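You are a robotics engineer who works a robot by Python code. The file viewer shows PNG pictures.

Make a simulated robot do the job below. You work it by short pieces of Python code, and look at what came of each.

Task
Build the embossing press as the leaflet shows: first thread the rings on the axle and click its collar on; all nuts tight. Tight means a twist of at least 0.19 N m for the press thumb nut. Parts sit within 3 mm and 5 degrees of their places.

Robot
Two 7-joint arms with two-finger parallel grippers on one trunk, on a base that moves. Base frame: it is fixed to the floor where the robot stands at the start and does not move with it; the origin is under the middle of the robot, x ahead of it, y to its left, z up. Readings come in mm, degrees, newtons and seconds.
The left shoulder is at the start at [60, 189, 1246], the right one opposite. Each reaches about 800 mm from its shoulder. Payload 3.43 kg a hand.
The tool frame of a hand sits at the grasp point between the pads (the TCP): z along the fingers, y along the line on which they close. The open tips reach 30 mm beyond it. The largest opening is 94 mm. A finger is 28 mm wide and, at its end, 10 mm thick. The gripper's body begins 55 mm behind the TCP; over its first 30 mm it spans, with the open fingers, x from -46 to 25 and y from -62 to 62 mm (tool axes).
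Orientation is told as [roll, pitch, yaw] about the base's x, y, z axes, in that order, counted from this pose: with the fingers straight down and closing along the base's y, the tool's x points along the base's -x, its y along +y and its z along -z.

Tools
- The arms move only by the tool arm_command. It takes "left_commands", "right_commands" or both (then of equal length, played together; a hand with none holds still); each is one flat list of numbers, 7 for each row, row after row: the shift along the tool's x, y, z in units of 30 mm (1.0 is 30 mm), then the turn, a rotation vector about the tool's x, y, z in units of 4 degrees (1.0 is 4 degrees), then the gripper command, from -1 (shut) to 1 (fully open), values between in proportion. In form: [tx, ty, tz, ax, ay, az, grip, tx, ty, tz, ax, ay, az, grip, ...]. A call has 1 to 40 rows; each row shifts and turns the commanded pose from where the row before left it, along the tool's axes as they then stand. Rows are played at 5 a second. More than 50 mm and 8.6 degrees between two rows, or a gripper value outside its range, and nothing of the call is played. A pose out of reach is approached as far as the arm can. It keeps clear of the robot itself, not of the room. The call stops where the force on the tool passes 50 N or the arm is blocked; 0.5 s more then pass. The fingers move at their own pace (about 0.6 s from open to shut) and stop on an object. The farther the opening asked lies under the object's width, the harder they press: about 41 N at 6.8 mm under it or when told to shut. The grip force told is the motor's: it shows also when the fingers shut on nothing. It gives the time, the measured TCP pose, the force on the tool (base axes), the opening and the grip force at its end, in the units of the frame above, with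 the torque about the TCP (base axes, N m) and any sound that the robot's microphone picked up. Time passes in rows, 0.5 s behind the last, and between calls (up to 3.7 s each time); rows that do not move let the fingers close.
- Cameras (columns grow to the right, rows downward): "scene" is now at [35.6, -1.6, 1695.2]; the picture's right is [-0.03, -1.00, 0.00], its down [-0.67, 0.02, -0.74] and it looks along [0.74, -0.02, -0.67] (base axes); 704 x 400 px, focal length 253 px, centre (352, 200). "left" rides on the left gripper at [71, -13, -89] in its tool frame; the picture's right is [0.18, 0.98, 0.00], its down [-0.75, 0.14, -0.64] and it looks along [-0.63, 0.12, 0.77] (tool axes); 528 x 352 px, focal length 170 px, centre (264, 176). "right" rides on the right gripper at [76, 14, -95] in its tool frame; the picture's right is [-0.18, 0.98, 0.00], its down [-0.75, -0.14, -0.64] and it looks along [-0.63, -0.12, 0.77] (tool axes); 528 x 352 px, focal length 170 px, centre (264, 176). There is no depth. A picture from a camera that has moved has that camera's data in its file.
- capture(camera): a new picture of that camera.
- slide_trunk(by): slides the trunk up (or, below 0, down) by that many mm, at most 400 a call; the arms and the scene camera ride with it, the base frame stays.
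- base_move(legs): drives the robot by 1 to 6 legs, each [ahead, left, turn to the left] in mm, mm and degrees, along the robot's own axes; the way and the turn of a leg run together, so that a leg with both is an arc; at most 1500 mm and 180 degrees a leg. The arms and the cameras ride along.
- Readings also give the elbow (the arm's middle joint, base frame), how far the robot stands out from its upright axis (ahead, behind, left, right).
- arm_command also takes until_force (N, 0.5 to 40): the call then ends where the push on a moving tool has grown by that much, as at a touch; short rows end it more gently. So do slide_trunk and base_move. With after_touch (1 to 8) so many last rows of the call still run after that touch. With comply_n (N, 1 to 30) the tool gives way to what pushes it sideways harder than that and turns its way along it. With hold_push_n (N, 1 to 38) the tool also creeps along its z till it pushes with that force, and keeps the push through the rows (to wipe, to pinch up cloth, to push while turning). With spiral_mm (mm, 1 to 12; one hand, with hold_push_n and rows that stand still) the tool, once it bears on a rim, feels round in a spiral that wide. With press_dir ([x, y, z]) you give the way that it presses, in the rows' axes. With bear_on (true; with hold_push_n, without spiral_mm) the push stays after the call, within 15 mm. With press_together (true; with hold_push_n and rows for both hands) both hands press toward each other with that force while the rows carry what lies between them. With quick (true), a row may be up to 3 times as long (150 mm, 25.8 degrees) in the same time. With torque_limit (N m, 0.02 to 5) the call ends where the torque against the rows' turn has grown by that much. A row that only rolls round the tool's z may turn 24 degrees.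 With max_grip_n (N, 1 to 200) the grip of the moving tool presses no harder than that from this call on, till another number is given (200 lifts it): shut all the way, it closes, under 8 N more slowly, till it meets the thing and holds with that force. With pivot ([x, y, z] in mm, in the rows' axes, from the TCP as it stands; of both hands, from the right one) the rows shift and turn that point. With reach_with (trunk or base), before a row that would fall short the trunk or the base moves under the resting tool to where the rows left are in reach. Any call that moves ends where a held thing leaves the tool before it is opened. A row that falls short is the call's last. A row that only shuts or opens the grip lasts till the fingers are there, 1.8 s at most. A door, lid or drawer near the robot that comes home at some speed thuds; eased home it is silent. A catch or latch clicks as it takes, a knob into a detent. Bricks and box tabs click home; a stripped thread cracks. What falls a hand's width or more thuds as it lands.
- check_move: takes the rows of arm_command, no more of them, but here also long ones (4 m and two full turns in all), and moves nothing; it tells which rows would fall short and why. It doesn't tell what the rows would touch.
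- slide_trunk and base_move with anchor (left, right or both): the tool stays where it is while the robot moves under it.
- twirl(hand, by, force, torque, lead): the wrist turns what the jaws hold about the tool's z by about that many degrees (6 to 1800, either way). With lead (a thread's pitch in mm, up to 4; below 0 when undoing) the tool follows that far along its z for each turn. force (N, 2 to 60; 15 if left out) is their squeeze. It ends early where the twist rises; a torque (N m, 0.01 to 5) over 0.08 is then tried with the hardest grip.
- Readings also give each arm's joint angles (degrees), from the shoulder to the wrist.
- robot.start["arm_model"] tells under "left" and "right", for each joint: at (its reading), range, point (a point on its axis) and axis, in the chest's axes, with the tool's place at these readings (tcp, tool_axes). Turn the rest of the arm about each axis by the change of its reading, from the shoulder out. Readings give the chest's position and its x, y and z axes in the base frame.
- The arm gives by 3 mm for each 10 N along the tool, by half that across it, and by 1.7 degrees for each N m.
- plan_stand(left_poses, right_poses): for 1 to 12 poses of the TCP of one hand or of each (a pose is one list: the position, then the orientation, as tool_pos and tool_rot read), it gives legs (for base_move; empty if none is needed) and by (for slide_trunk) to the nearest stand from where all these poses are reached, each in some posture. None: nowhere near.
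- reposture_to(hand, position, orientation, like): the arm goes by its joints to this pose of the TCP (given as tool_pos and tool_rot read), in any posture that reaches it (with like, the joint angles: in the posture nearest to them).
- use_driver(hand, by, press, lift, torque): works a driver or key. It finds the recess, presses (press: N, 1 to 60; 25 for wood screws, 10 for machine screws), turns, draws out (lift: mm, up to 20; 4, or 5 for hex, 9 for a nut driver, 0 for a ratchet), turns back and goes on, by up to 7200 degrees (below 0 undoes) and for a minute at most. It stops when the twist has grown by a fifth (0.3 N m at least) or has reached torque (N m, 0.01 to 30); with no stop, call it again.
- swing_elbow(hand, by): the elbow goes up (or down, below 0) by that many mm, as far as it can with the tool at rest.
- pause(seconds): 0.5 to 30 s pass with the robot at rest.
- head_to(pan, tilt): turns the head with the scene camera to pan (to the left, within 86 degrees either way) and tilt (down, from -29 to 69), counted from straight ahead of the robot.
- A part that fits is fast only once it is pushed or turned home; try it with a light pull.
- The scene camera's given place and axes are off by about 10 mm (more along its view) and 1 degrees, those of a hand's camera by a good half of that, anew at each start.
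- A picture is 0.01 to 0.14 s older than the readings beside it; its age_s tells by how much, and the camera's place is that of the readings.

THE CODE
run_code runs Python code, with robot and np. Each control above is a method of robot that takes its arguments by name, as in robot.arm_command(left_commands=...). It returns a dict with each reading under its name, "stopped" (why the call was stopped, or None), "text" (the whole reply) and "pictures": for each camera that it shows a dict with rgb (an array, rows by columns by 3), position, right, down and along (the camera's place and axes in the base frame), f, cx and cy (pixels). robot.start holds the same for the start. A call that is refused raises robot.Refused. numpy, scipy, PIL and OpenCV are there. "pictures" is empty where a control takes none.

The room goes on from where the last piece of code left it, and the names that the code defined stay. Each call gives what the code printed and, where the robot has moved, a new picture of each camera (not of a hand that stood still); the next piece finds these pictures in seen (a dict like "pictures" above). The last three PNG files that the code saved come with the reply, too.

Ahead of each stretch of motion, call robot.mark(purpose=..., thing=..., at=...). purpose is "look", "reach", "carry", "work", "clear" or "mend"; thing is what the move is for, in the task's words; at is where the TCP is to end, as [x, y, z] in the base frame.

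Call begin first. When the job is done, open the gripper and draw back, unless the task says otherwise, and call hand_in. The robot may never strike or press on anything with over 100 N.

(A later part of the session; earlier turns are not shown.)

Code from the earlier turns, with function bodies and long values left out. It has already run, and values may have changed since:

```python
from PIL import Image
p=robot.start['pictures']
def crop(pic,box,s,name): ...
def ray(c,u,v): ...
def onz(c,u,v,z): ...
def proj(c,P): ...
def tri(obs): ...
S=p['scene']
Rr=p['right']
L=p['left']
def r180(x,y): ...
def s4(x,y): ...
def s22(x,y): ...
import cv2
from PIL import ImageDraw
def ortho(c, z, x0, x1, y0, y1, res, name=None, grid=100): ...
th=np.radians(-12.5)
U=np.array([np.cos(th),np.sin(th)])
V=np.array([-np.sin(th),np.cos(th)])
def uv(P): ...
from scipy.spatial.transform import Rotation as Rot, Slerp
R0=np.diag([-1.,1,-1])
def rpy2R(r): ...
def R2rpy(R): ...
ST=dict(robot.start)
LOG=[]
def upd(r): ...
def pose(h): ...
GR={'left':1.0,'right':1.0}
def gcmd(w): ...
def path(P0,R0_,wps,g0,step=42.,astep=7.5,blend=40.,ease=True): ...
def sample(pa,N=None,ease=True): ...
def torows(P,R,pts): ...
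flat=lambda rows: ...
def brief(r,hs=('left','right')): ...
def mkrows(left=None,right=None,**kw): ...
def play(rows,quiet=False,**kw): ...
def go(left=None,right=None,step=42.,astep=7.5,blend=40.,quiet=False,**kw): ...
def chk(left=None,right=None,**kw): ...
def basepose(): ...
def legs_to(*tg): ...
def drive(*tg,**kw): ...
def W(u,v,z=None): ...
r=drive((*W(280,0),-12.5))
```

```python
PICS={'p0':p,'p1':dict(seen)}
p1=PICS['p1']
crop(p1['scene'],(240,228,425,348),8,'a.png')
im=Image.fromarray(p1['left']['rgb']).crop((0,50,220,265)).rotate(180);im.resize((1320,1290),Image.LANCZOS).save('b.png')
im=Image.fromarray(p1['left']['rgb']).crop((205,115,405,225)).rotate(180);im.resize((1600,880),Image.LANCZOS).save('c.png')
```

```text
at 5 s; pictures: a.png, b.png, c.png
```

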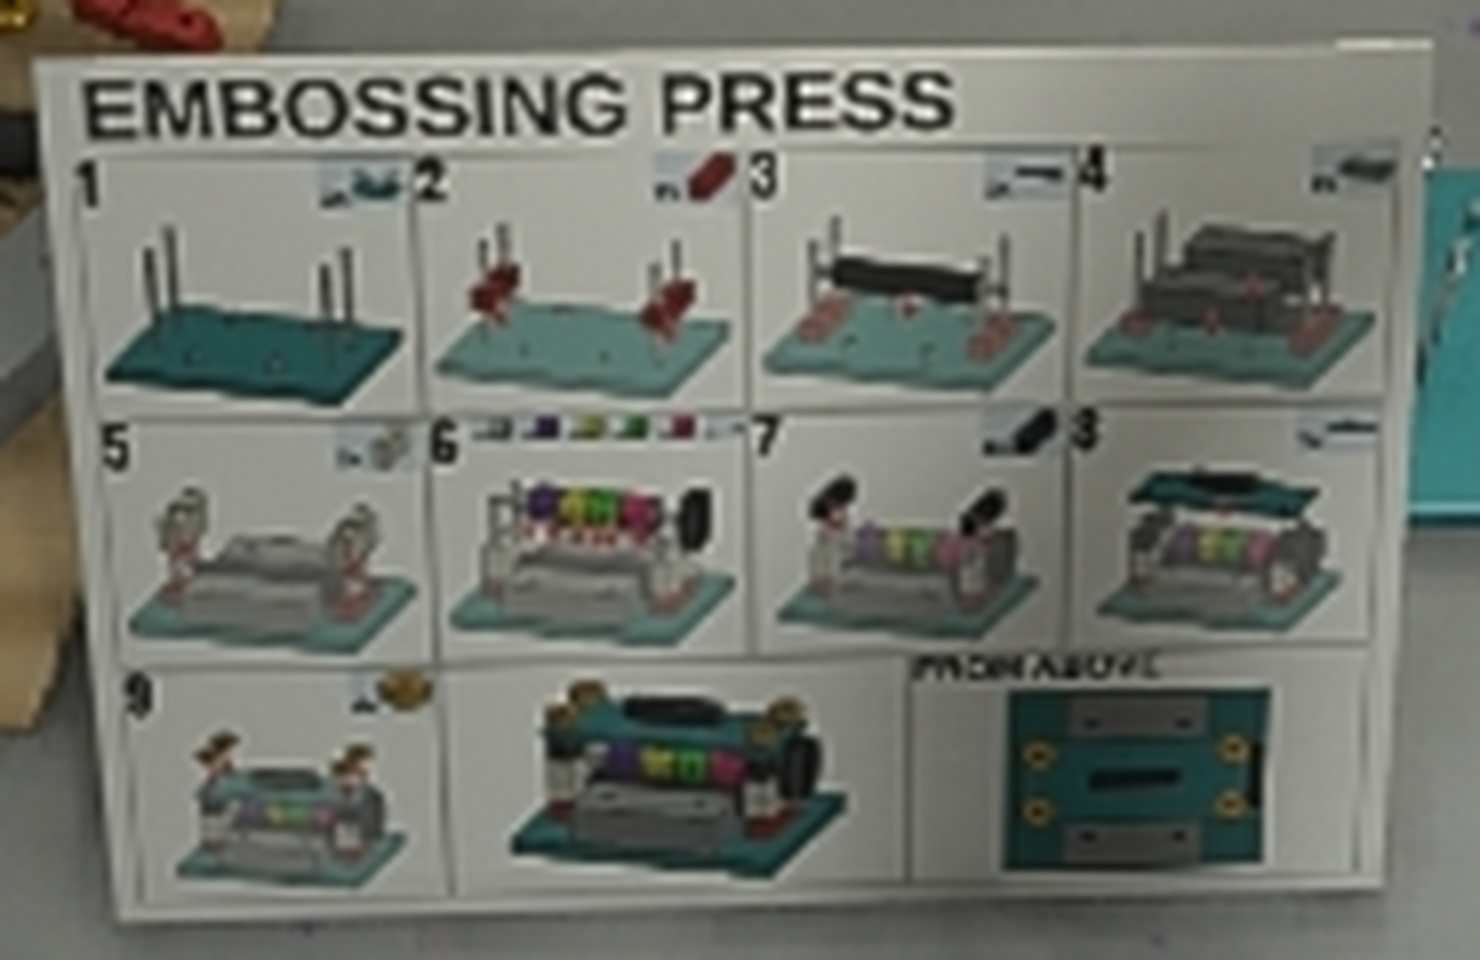

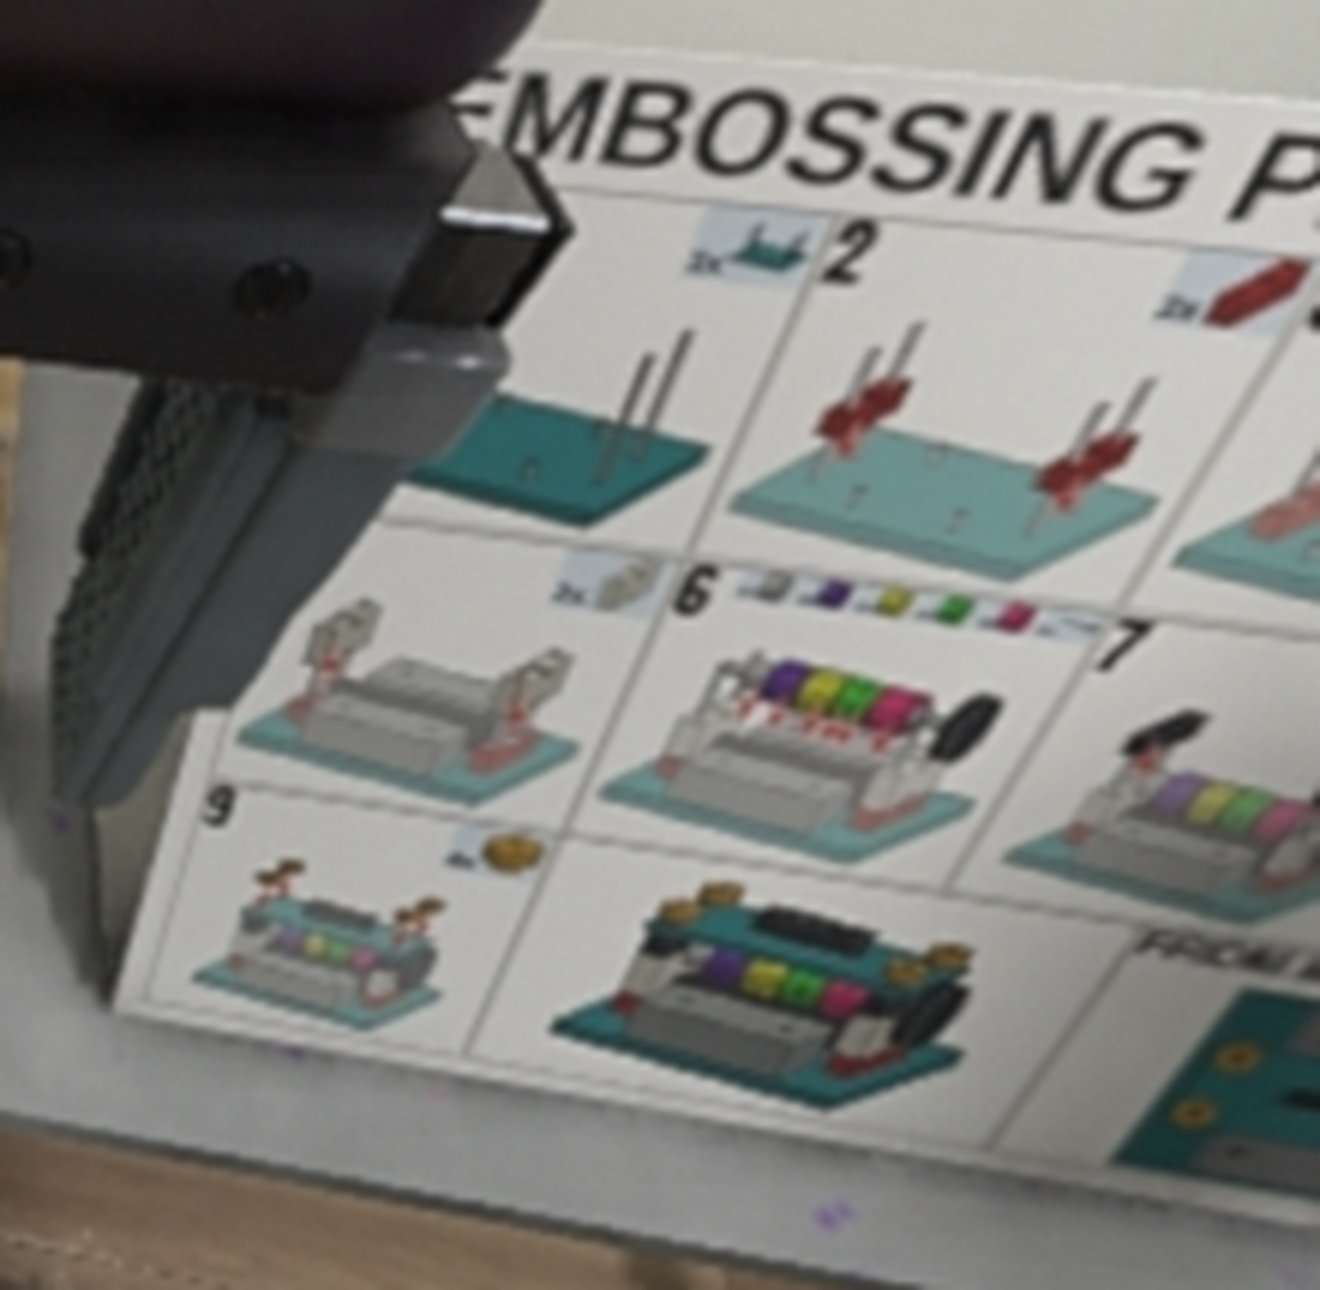

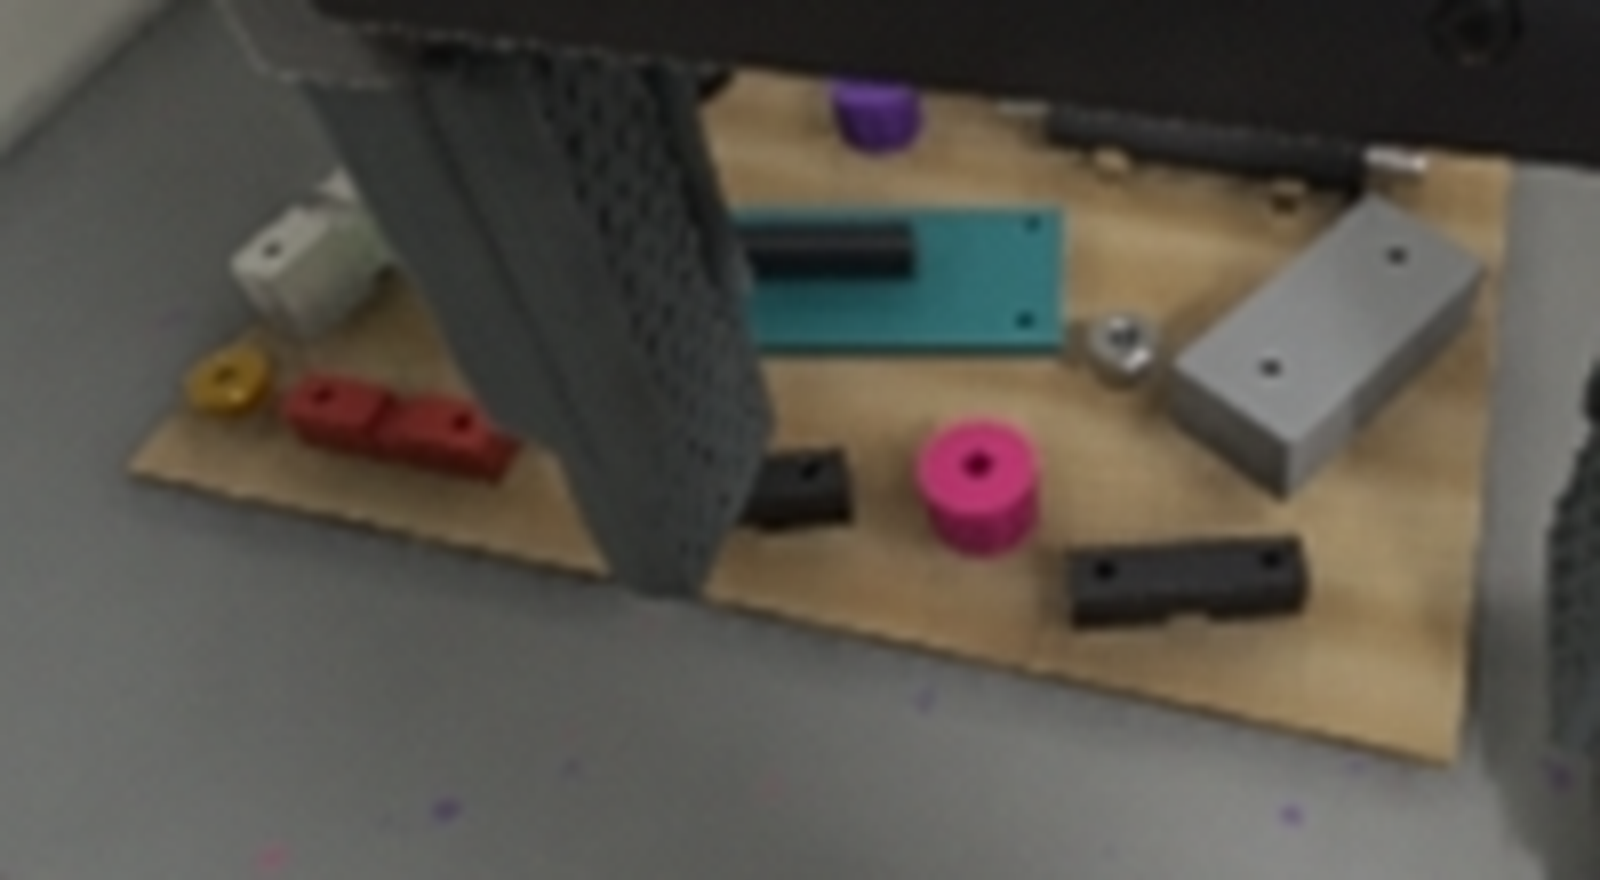

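```python
crop(p1['scene'],(110,195,290,330),8,'a.png')
crop(p1['scene'],(400,225,500,305),10,'b.png')
im=Image.fromarray(p1['right']['rgb']).crop((280,0,528,260)).rotate(180);im.resize((1240,1300),Image.LANCZOS).save('c.png')
```

```text
at 5 s; pictures: a.png, b.png, c.png
```

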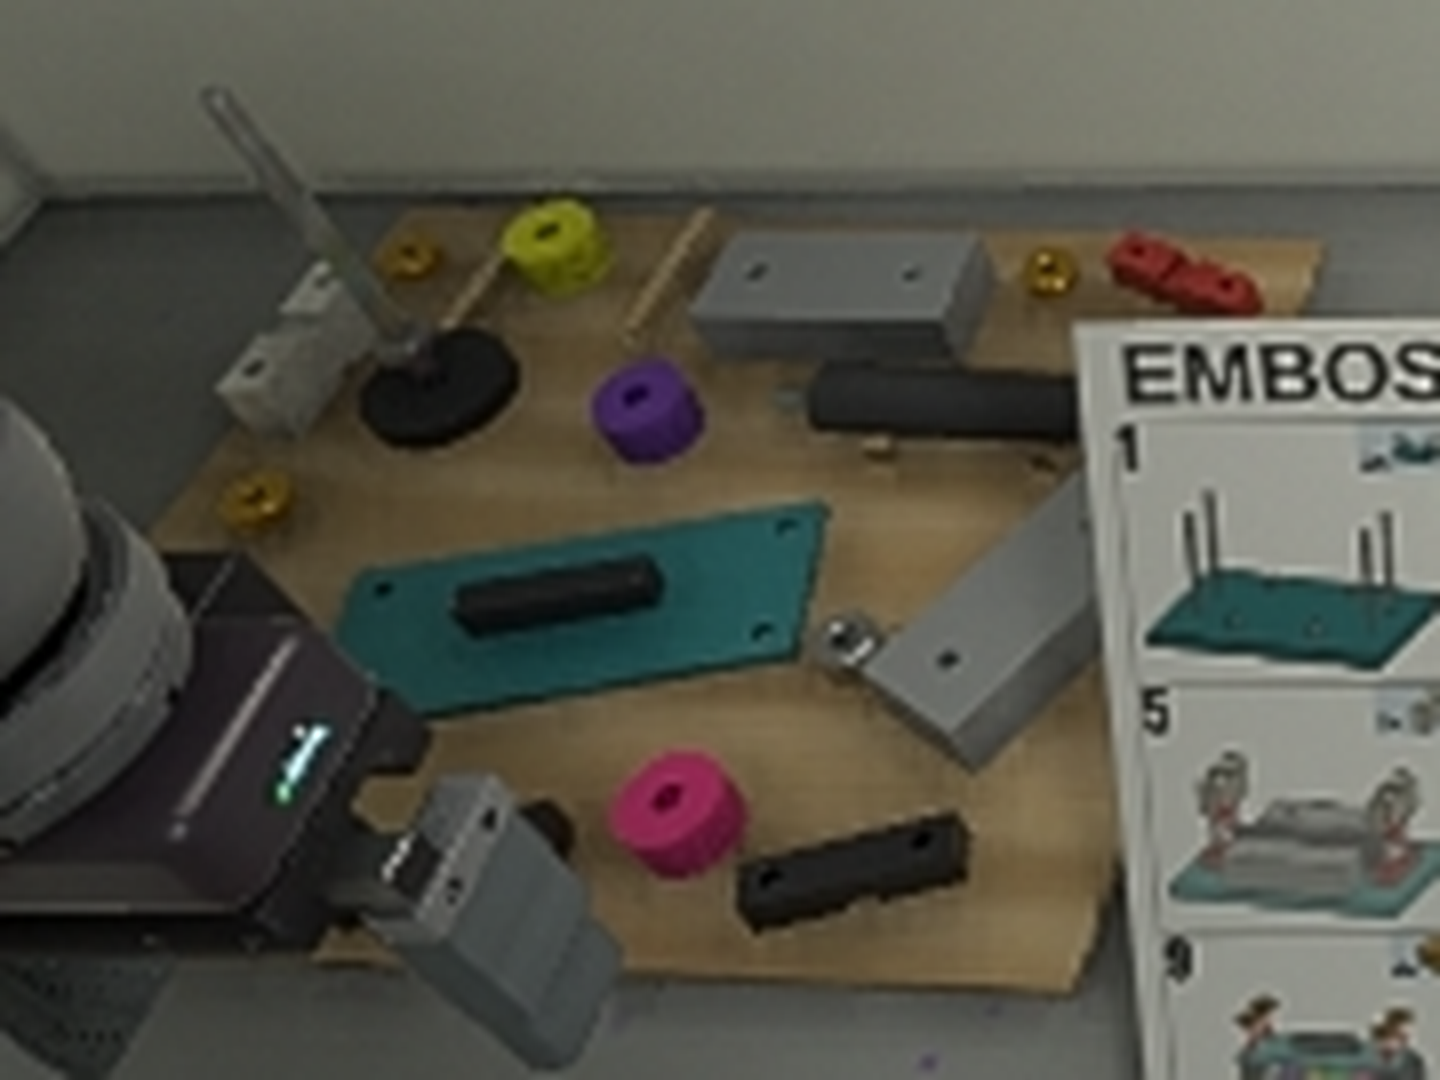

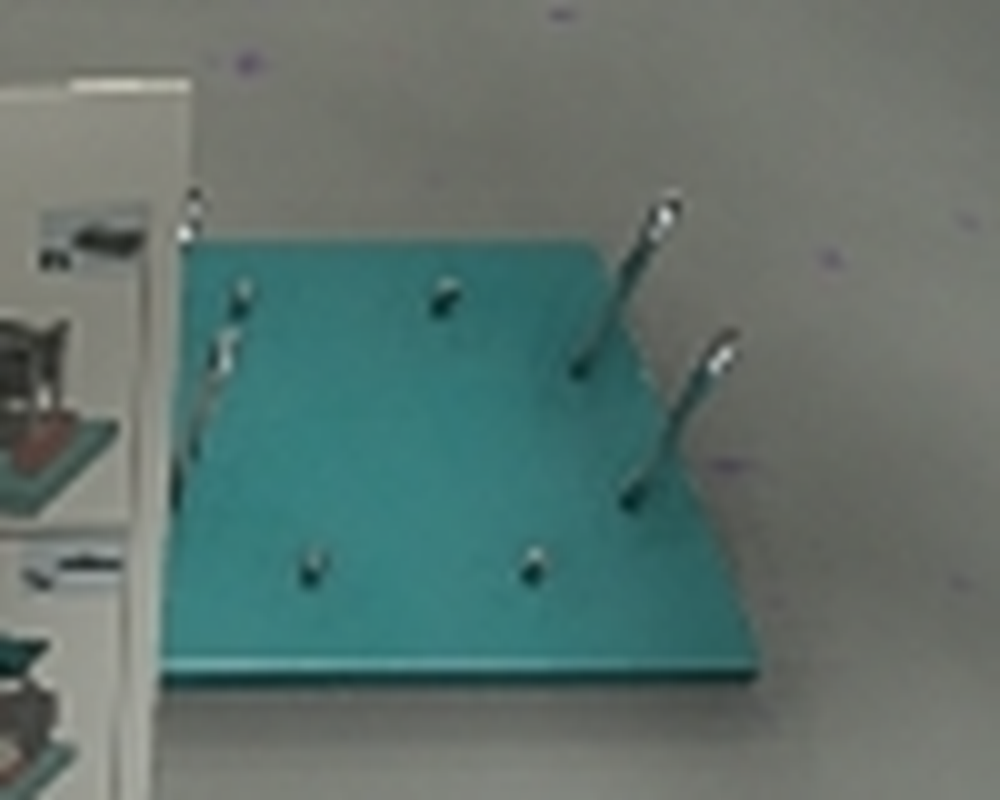

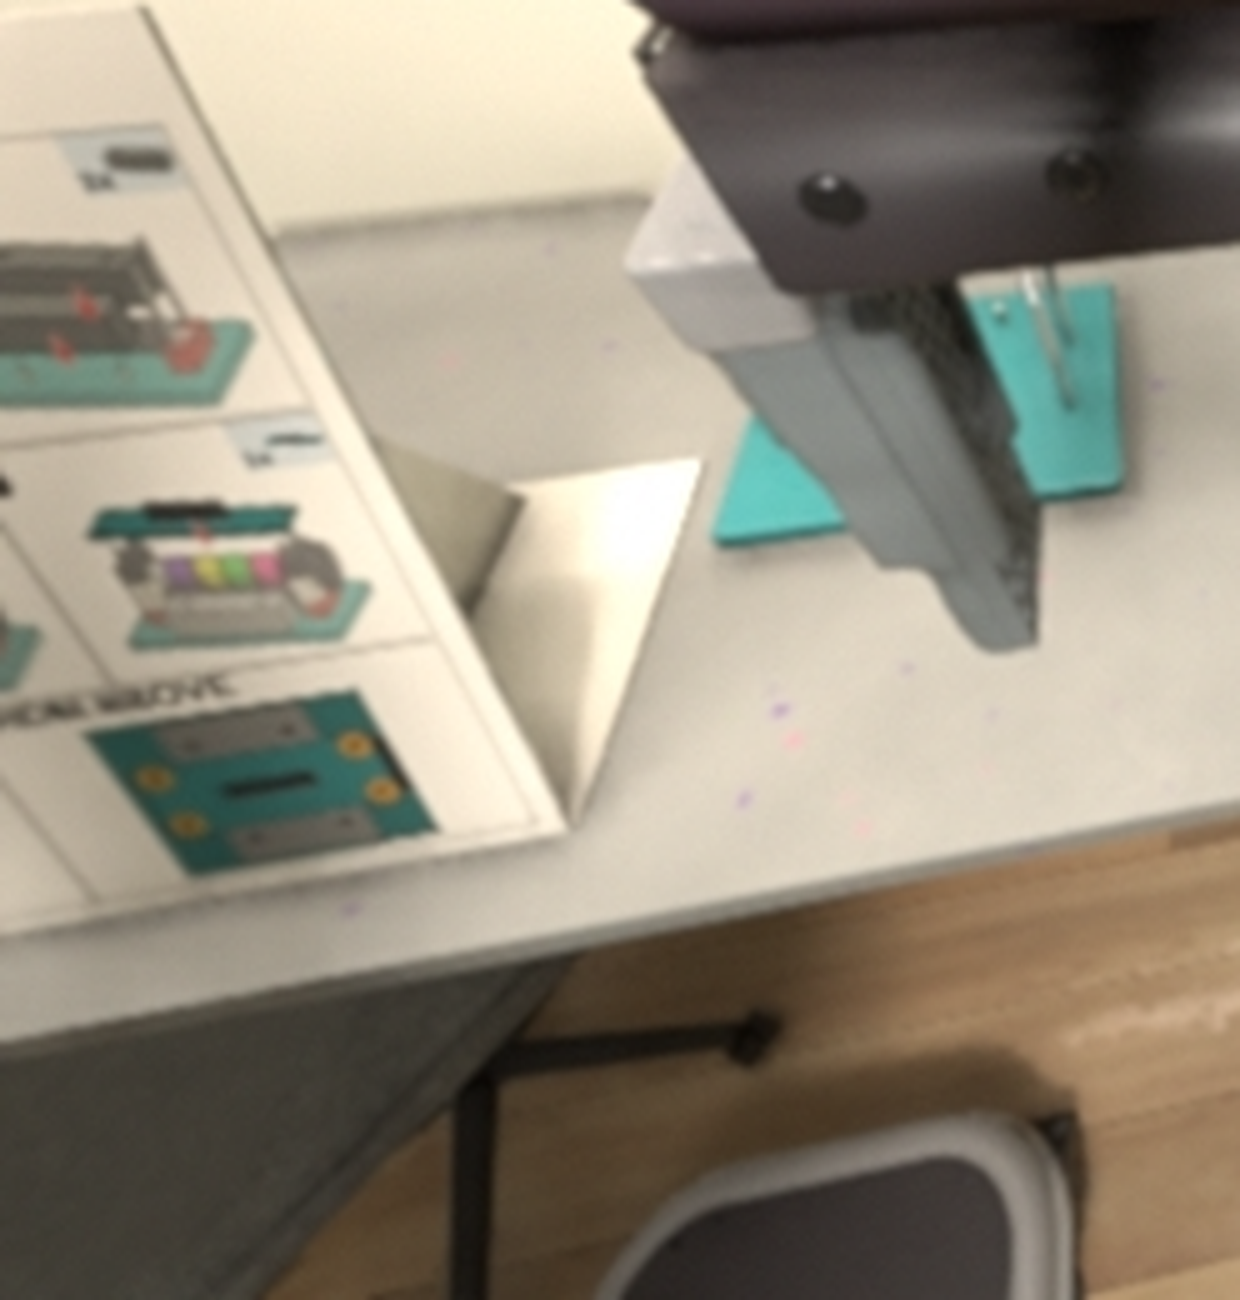

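```python
from scipy.optimize import least_squares
CAL={k:np.zeros(6) for k in ('scene','left','right')}
for nm,pp in PICS.items():
    for k in pp: pp[k]=dict(pp[k]);pp[k]['cam']=k
def camR(c):
    R=np.array([c['right'],c['down'],c['along']],float).T
    u_,_,vt=np.linalg.svd(R);return u_@vt
def cal(c,e=None):
    e=CAL[c['cam']] if e is None else e
    R=camR(c);R2=R@Rot.from_rotvec(np.radians(e[3:6])).as_matrix()
    d=dict(c);d['position']=np.array(c['position'],float)+R@e[:3];d['right'],d['down'],d['along']=R2.T
    if len(e)>6: d['f']=c['f']*(1+e[6])
    return d
S0,R0c,L0=[PICS['p0'][k] for k in ('scene','right','left')]
S1,R1,L1=[PICS['p1'][k] for k in ('scene','right','left')]
sb=lambda x,y:(110+x/8,195+y/8); sp=lambda x,y:(400+x/10,225+y/10); sl_=lambda x,y:(240+x/8,228+y/8)
lb=lambda x,y:(405-x/8,225-y/8); ll=lambda x,y:(220-x/6,265-y/6); rr=lambda x,y:(528-x/5,260-y/5)
OBS={
'boardFL':[(S0,*s4(265,352)),(R0c,*r180(84,441)),(L1,*lb(128,468))],
'boardFR':[(S0,*s4(672,436)),(S1,*sb(1075,992)),(L1,*lb(1457,765))],
'pinkTop':[(S0,*s4(537,350)),(S1,*sb(668,797)),(L1,*lb(978,464)),(R0c,*r180(344,409))],
'axleTop':[(S0,*s4(418,86)),(R0c,*r180(184,173)),(S1,*sb(213,95))],
'corner':[(S0,*s4(322,147)),(R0c,*r180(200,288)),(S1,*sb(48,200))],
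'plateHoleFR':[(S0,*s4(571,310)),(S1,*sb(764,631)),(L1,*lb(1024,320))],
'plateHoleBR':[(S0,*s4(576,284)),(S1,*sb(787,526)),(L1,*lb(1032,222))],
'grayHole':[(S0,*s4(636,326)),(S1,*sb(948,659)),(L1,*lb(1270,368))],
'capHoleL':[(S1,*sb(769,877)),(L1,*lb(1104,570))],
'capHoleR':[(S1,*sb(921,840)),(L1,*lb(1271,560))],
'collar':[(S0,*s4(597,318)),(S1,*sb(845,637)),(L1,*lb(1121,338))],
'leafBL':[(S0,*s4(697,497)),(S1,*sl_(117,922)),(L1,*ll(113,1012))],
'leafTL':[(S0,*s4(725,165)),(S1,*sl_(34,58))],
'leafTR':[(S0,*s4(1244,229)),(S1,*sl_(1433,42)),(R1,*rr(143,7))],
'leafBR':[(S1,*sl_(1381,886)),(R1,*rr(568,828))],
'baseFR':[(S0,*s4(1422,499)),(R0c,*r180(1126,438)),(S1,*sp(757,663)),(R1,*rr(1123,483))],
'baseBR':[(S1,*sp(597,241)),(R1,*rr(1113,285))],
'rodFRfoot':[(S1,*sp(629,500)),(R1,*rr(1072,405))],
'rodFRtop':[(S1,*sp(731,335))],
'wheel2':[(S0,*s22(735,722)),(R0c,*r180(687,746)),(L0,*r180(936,724)),(R1,*rr(755,1040)),(S1,307,387)],
'wheel1':[(S0,*s22(638,802)),(R0c,*r180(575,860)),(L0,*r180(831,790))],
'chairC':[(S0,*s22(580,766)),(R0c,*r180(445,862)),(L0,*r180(817,749)),(L1,296,3)],
'nutTL':[(S1,*sl_(1038,754)),(R1,*rr(153,779)),(L1,*ll(1238,1056))],
'nutBL':[(S1,*sl_(1036,812)),(R1,*rr(188,825)),(L1,*ll(1193,1112))],
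'spot':[(S1,*sl_(437,940)),(L1,*ll(436,1096))],
'tabFR':[(R0c,*r180(1452,573)),(R1,196,116)],
'tabFL':[(S0,*s22(328,497)),(L1,484,129)],
}
def bundle(OBS,free=('scene','left','right'),prior={'scene':[6,6,10,.7,.7,.7],'left':[4,4,6,.5,.5,.5],'right':[4,4,6,.5,.5,.5]},sig=0.5,verbose=True):
    names=[n for n in OBS if len(OBS[n])>1]
    X0=np.array([tri([(cal(c),u,v) for c,u,v in OBS[n]])[0] for n in names])
    def f(x):
        E=dict(CAL);E.update({k:x[6*i:6*i+6] for i,k in enumerate(free)});X=x[6*len(free):].reshape(-1,3);res=[];cache={}
        for n,P in zip(names,X):
            for c,u,v in OBS[n]:
                if id(c) not in cache: cache[id(c)]=cal(c,E[c['cam']])
                res+=list((proj(cache[id(c)],P)-[u,v])/sig)
        for k in free: res+=list(E[k]/prior[k])
        return np.array(res)
    s=least_squares(f,np.concatenate([CAL[k][:6] for k in free]+[X0.ravel()]),loss='soft_l1',x_scale='jac')
    E={k:s.x[6*i:6*i+6] for i,k in enumerate(free)};X=dict(zip(names,s.x[6*len(free):].reshape(-1,3)))
    EE=dict(CAL);EE.update(E)
    if verbose:
        for k in E: print(k,np.round(E[k],2).tolist())
        for n in names: print(n,X[n],'uv',uv(X[n])[:2],[np.round(proj(cal(c,EE[c['cam']]),X[n])-[u,v],1).tolist() for c,u,v in OBS[n]])
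    return E,X
E,X=bundle(OBS);CAL.update(E)
```

```text
scene [-5.99, 4.8, 32.02, -0.55, 0.88, -0.69]
left [-1.22, 1.85, -11.54, -0.05, -0.49, 0.29]
right [-0.3, -2.3, -1.97, -0.18, -0.15, 0.08]
boardFL [811.5 563.9 936.4] uv [670.2 726.2] [[-0.1, -0.3], [0.1, -0.2], [-0.1, 0.0]]
boardFR [686.3 138.  939.8] uv [640.1 283.3] [[-0.2, 0.6], [-0.1, -0.2], [-0.2, 0.1]]
pinkTop [779.9 276.1 964.9] uv [701.6 438.4] [[0.2, 0.2], [0.1, 0.0], [0.3, -0.1], [0.0, 0.4]]
axleTop [1018.3  419.4 1123.4] uv [903.4 629.9] [[-0.3, -0.1], [-0.3, 0.3], [-0.0, 0.3]]
corner [1195.4  639.7  934.1] uv [1028.6  883.2] [[0.2, -0.3], [-0.0, -0.1], [-0.1, 0.1]]
plateHoleFR [856.4 261.8 948.4] uv [779.5 441. ] [[-0.6, 0.3], [0.0, -0.2], [-0.2, 0.0]]
plateHoleBR [904.  260.  950.1] uv [826.3 449.5] [[0.4, -0.8], [-0.1, 0.0], [0.2, -0.3]]
grayHole [808.7 181.6 973. ] uv [750.3 352.3] [[0.2, -0.4], [0.0, 0.1], [0.1, -0.1]]
capHoleL [740.8 237.3 963.2] uv [671.9 392. ] [[0.0, 0.0], [0.0, 0.0]]
capHoleR [742.8 187.4 962.6] uv [684.6 343.7] [[0.0, 0.1], [0.0, 0.0]]
collar [841.8 228.6 953.2] uv [772.4 405.3] [[0.2, -0.2], [0.0, 0.1], [0.1, -0.0]]
leafBL [614.3 108.4 940.6] uv [576.3 238.8] [[-0.1, 0.6], [-0.1, -0.0], [-0.2, 0.2]]
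leafTL [ 765.7   77.  1193.9] uv [730.9 240.9] [[-0.1, -0.1], [0.1, 0.0]]
leafTR [ 672.2 -332.4 1197. ] uv [ 728.2 -179. ] [[0.4, 0.1], [-0.5, 0.2], [-0.0, 0.1]]
leafBR [ 525.5 -300.7  941.3] uv [ 578.1 -179.8] [[0.0, -0.4], [-0.0, -0.3]]
baseFR [ 602.8 -546.3  942.9] uv [ 706.8 -402.8] [[0.3, 0.2], [0.4, 0.1], [0.1, -0.0], [0.1, 0.0]]
baseBR [ 752.6 -580.5  947.7] uv [ 860.4 -403.8] [[-0.1, 0.3], [-0.1, 0.3]]
rodFRfoot [ 659.  -533.9  950.6] uv [ 758.9 -378.6] [[0.0, -0.1], [0.0, -0.1]]
wheel2 [680.4  64.   11.2] uv [650.5 209.8] [[0.2, -0.5], [0.1, -0.0], [-0.3, -0.3], [-0.2, 0.7], [-1.2, 2.0]]
wheel1 [484.8 307.2  21.7] uv [406.9 404.8] [[0.1, -0.1], [-0.1, -0.4], [0.1, 0.3]]
chairC [441.9 355.3 434.8] uv [354.5 442.5] [[0.2, 0.0], [0.1, 0.0], [1.0, 0.2], [-0.4, -0.1]]
nutTL [ 576.9 -192.5  987.9] uv [604.9 -63.1] [[-0.1, -0.3], [-0.0, -0.1], [-0.0, -0.1]]
nutBL [ 566.3 -190.3  968.9] uv [594.1 -63.2] [[0.0, -0.4], [-0.0, -0.2], [0.0, -0.1]]
spot [586.    7.8 933.5] uv [570.4 134.5] [[0.0, 0.1], [-0.0, 0.1]]
tabFR [ 392.4 -730.1  934.4] uv [ 541.1 -627.8] [[-0.1, -0.2], [0.1, 0.1]]
tabFL [711.8 735.7 936.8] uv [535.7 872.3] [[0.2, 0.5], [0.1, 0.2]]
at 5 s; pictures: none, as the robot has not moved
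```

```python
def ortho_uv(c,z,u0,u1,v0,v1,res,grid=100,name=None):
    us=np.arange(u1,u0,-res);vs=np.arange(v1,v0,-res)
    A,B=np.meshgrid(us,vs,indexing='ij')
    P=np.stack([A*U[0]+B*V[0],A*U[1]+B*V[1],np.full(A.shape,float(z))],-1)
    q=proj(c,P).astype(np.float32)
    img=cv2.remap(c['rgb'],q[...,0]-0.5,q[...,1]-0.5,cv2.INTER_CUBIC)
    img[((P-c['position'])@c['along'])<=0]=0
    im=Image.fromarray(img);d=ImageDraw.Draw(im)
    if grid:
        for x in np.arange(np.ceil(u0/grid)*grid,u1,grid):
            r=(u1-x)/res;d.text((2,r-5),str(int(x)),fill=(255,255,0))
            for y in np.arange(np.ceil(v0/grid)*grid,v1,grid):
                cc=(v1-y)/res;d.line([(cc-2,r),(cc+2,r)],fill=(255,0,0));d.line([(cc,r-2),(cc,r+2)],fill=(255,0,0))
        for y in np.arange(np.ceil(v0/grid)*grid,v1,grid):
            cc=(v1-y)/res;d.text((cc-8,2),str(int(y)),fill=(255,255,0))
    if name: im.save(name)
    return im
def hcat(ims,name=None,vert=False):
    ims=[i if isinstance(i,Image.Image) else Image.fromarray(i) for i in ims]
    if vert: out=Image.new('RGB',(max(i.width for i in ims),sum(i.height for i in ims)))
    else: out=Image.new('RGB',(sum(i.width for i in ims),max(i.height for i in ims)))
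    o=0
    for i in ims:
        out.paste(i,(0,o) if vert else (o,0));o+=i.height if vert else i.width
    if name: out.save(name)
    return out
hcat([ortho_uv(cal(c),30,100,900,-350,850,1.6) for c in (S0,R1)],'a.png')
hcat([hcat([ortho_uv(cal(c),z,250,650,-350,350,1.0) for c in (L1,R1)]) for z in (50,200,320)],'b.png',vert=True)
hcat([ortho_uv(cal(S0),945,600,1050,250,780,0.7,50),ortho_uv(cal(S1),945,600,1050,250,780,0.7,50)],'c.png')
```

```text
at 5 s; pictures: a.png, b.png, c.png
```

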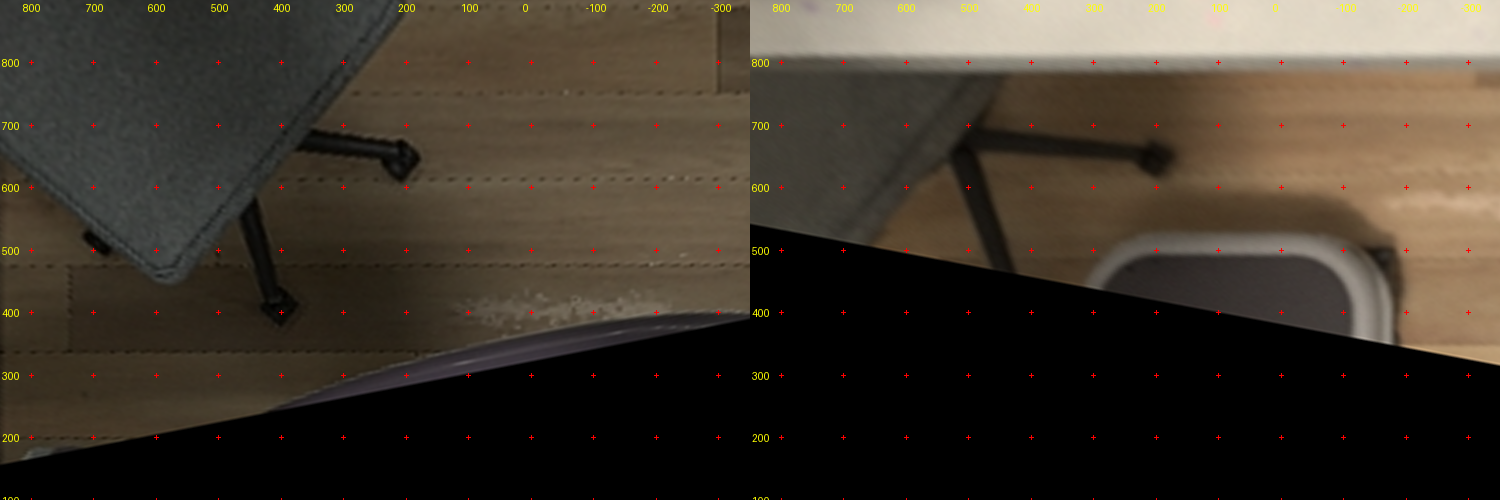

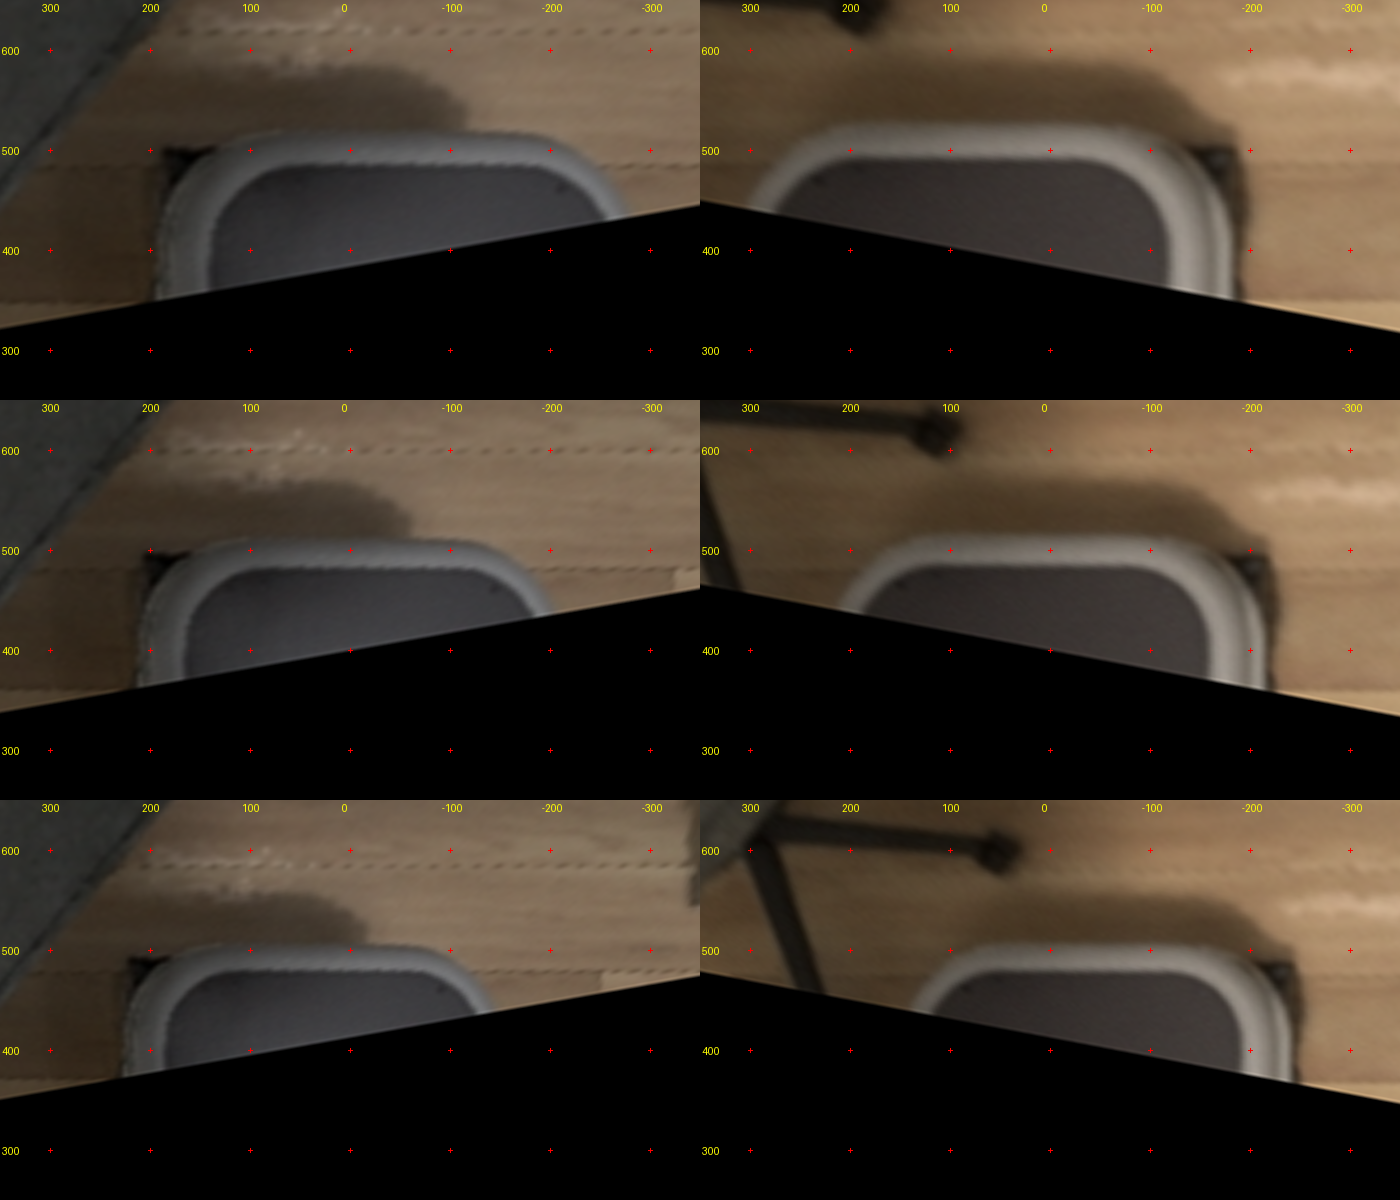

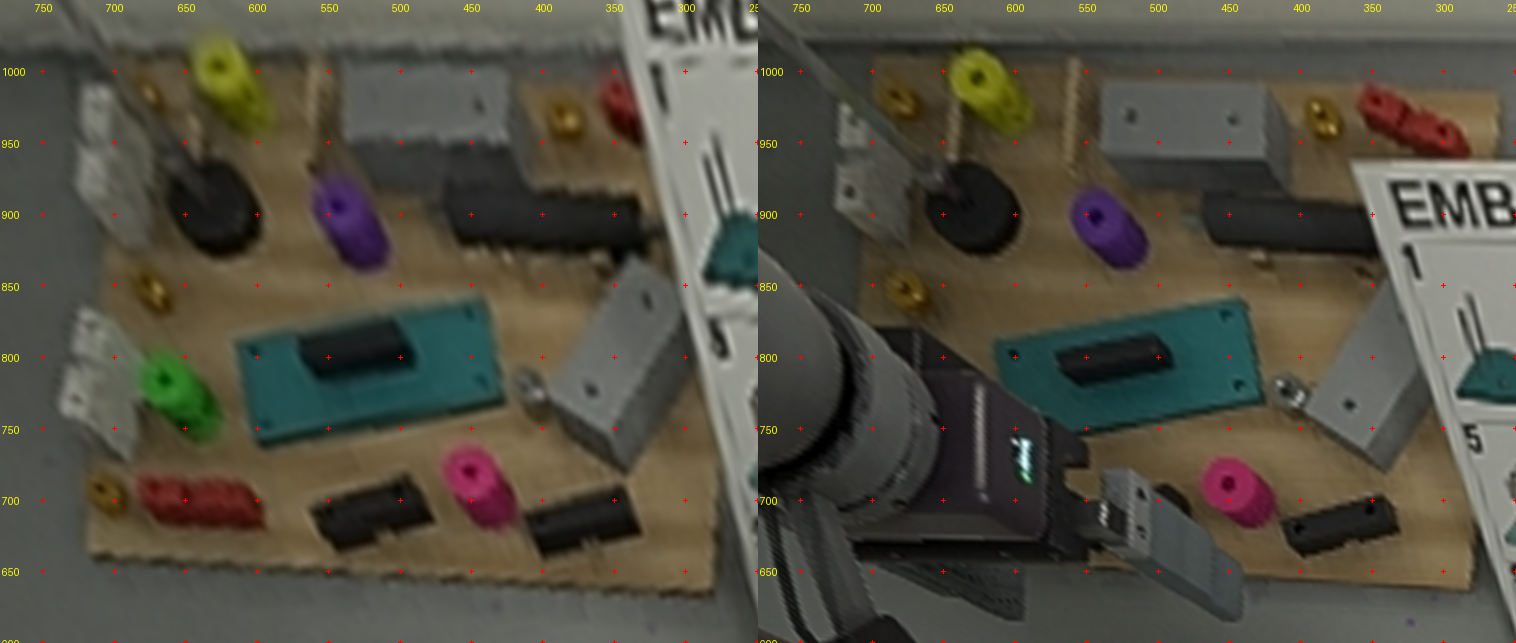

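```python
def T(yaw=0,tilt=0,roll=0):
    """tool orientation: fingers down, tipped forward by tilt, heading yaw in the table frame"""
    return Rot.from_euler('z',yaw-12.5,degrees=True).as_matrix()@Rot.from_euler('y',-tilt,degrees=True).as_matrix()@Rot.from_euler('x',roll,degrees=True).as_matrix()@R0
print(T(0,30)[:,2])
NP=[1]
def keep(name,r=None,cams=('scene','left')):
    d={}
    for k in cams:
        q=(r['pictures'][k] if r is not None and k in r.get('pictures',{}) else None)
        if q is None:
            rr_=robot.capture(camera=k);q=rr_['pictures'][k]
        q=dict(q);q['cam']=k;q['tcp']=pose('left');q['w']=ST['left_grip_width'];q['base']=basepose();d[k]=q
    PICS[name]=d;return d
STB=(*W(355,125),-12.5)
robot.mark(purpose='reach',thing='pink ring',at=list(W(700,440,965)))
r=drive(STB)
d=keep('p2',None,('scene','left','right'))
print(uv(pose('left')[0]))
chk(left=[(W(670,470,1110),T(0,22),gcmd(62))])
```

```text
[ 0.5 -0.1 -0.9]
t 6.9 stopped: None
  base [373.7  45.7 -12.6] [375.8, 45.6, -12.4] chest [373.7, 45.7, 1244.4] out [309.0, 262.0, 426.0, 533.0]
[ 610.5  488.1 1208.2]
5 every row is in reach
at 7 s; pictures: scene, right, left
```

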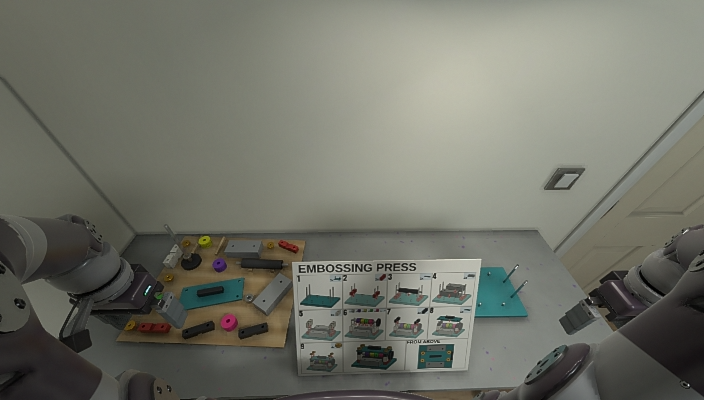

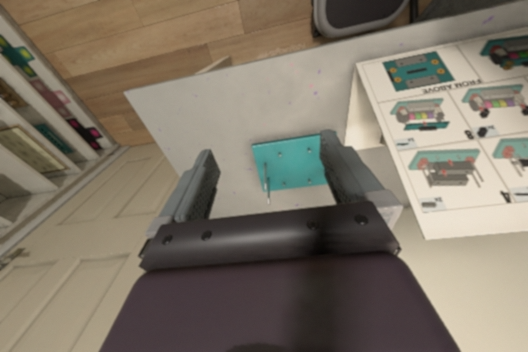

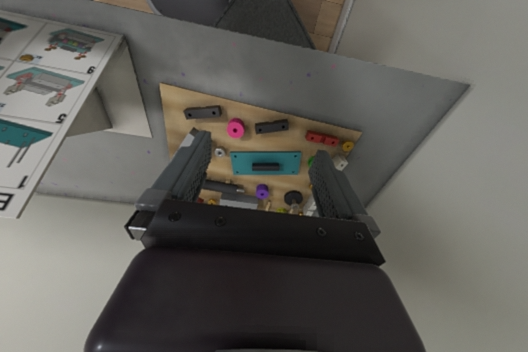

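```python
r=go(left=[(W(690,455,1095),T(0,25),1.0)])
d=keep('p3',r)
def show(c,box=None,s=3,name='a.png',rot=None,marks=None,gamma=1.0,grid=0):
    rot=(c['cam']!='scene') if rot is None else rot
    H,Wd=c['rgb'].shape[:2]
    box=box or (0,0,Wd,H)
    a=c['rgb']
    if gamma!=1: a=(255*(a/255.)**gamma).astype(np.uint8)
    im=Image.fromarray(a).crop(box);im=im.resize((int(im.width*s),int(im.height*s)),Image.BICUBIC)
    if rot: im=im.rotate(180)
    def m(q):
        return ((box[2]-q[0])*s,(box[3]-q[1])*s) if rot else ((q[0]-box[0])*s,(q[1]-box[1])*s)
    dr=ImageDraw.Draw(im)
    for mk in marks or []:
        q=np.atleast_2d(mk[0]);col=mk[1] if len(mk)>1 else (255,0,0)
        if len(q)==1:
            x,y=m(q[0]);dr.line([(x-4,y),(x+4,y)],fill=col);dr.line([(x,y-4),(x,y+4)],fill=col)
        else: dr.line([m(z) for z in q],fill=col)
    if grid:
        for x in range(-(-box[0]//grid)*grid,box[2],grid):
            X_,_=m((x,0));dr.line([(X_,0),(X_,6)],fill=(255,255,0));dr.text((X_+2,6),str(x),fill=(255,255,0))
        for y in range(-(-box[1]//grid)*grid,box[3],grid):
            _,Y_=m((0,y));dr.line([(0,Y_),(6,Y_)],fill=(255,255,0));dr.text((8,Y_-5),str(y),fill=(255,255,0))
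    if name: im.save(name)
    return im
show(d['left'],(84,0,484,220),4,'a.png')
show(PICS['p2']['scene'],(110,215,310,355),8,'b.png')
show(PICS['p2']['left'],(150,75,375,220),7,'c.png')
```

```text
t 8.8 stopped: None
  left [772.5, 294.1, 1094.3] [0.0, -24.9, -12.2] F [0.0, 0.0, -0.8] T [-0.02, 0.05, 0.03] w 94.3 gf 0.0 q [37.1, -8.5, 42.1, 122.2, 76.0, 15.0, -109.6]
  | left joints allow a turn about the tool's z of: [80.0, -320.0]
at 9 s; pictures: scene, left, a.png, b.png, c.png
```

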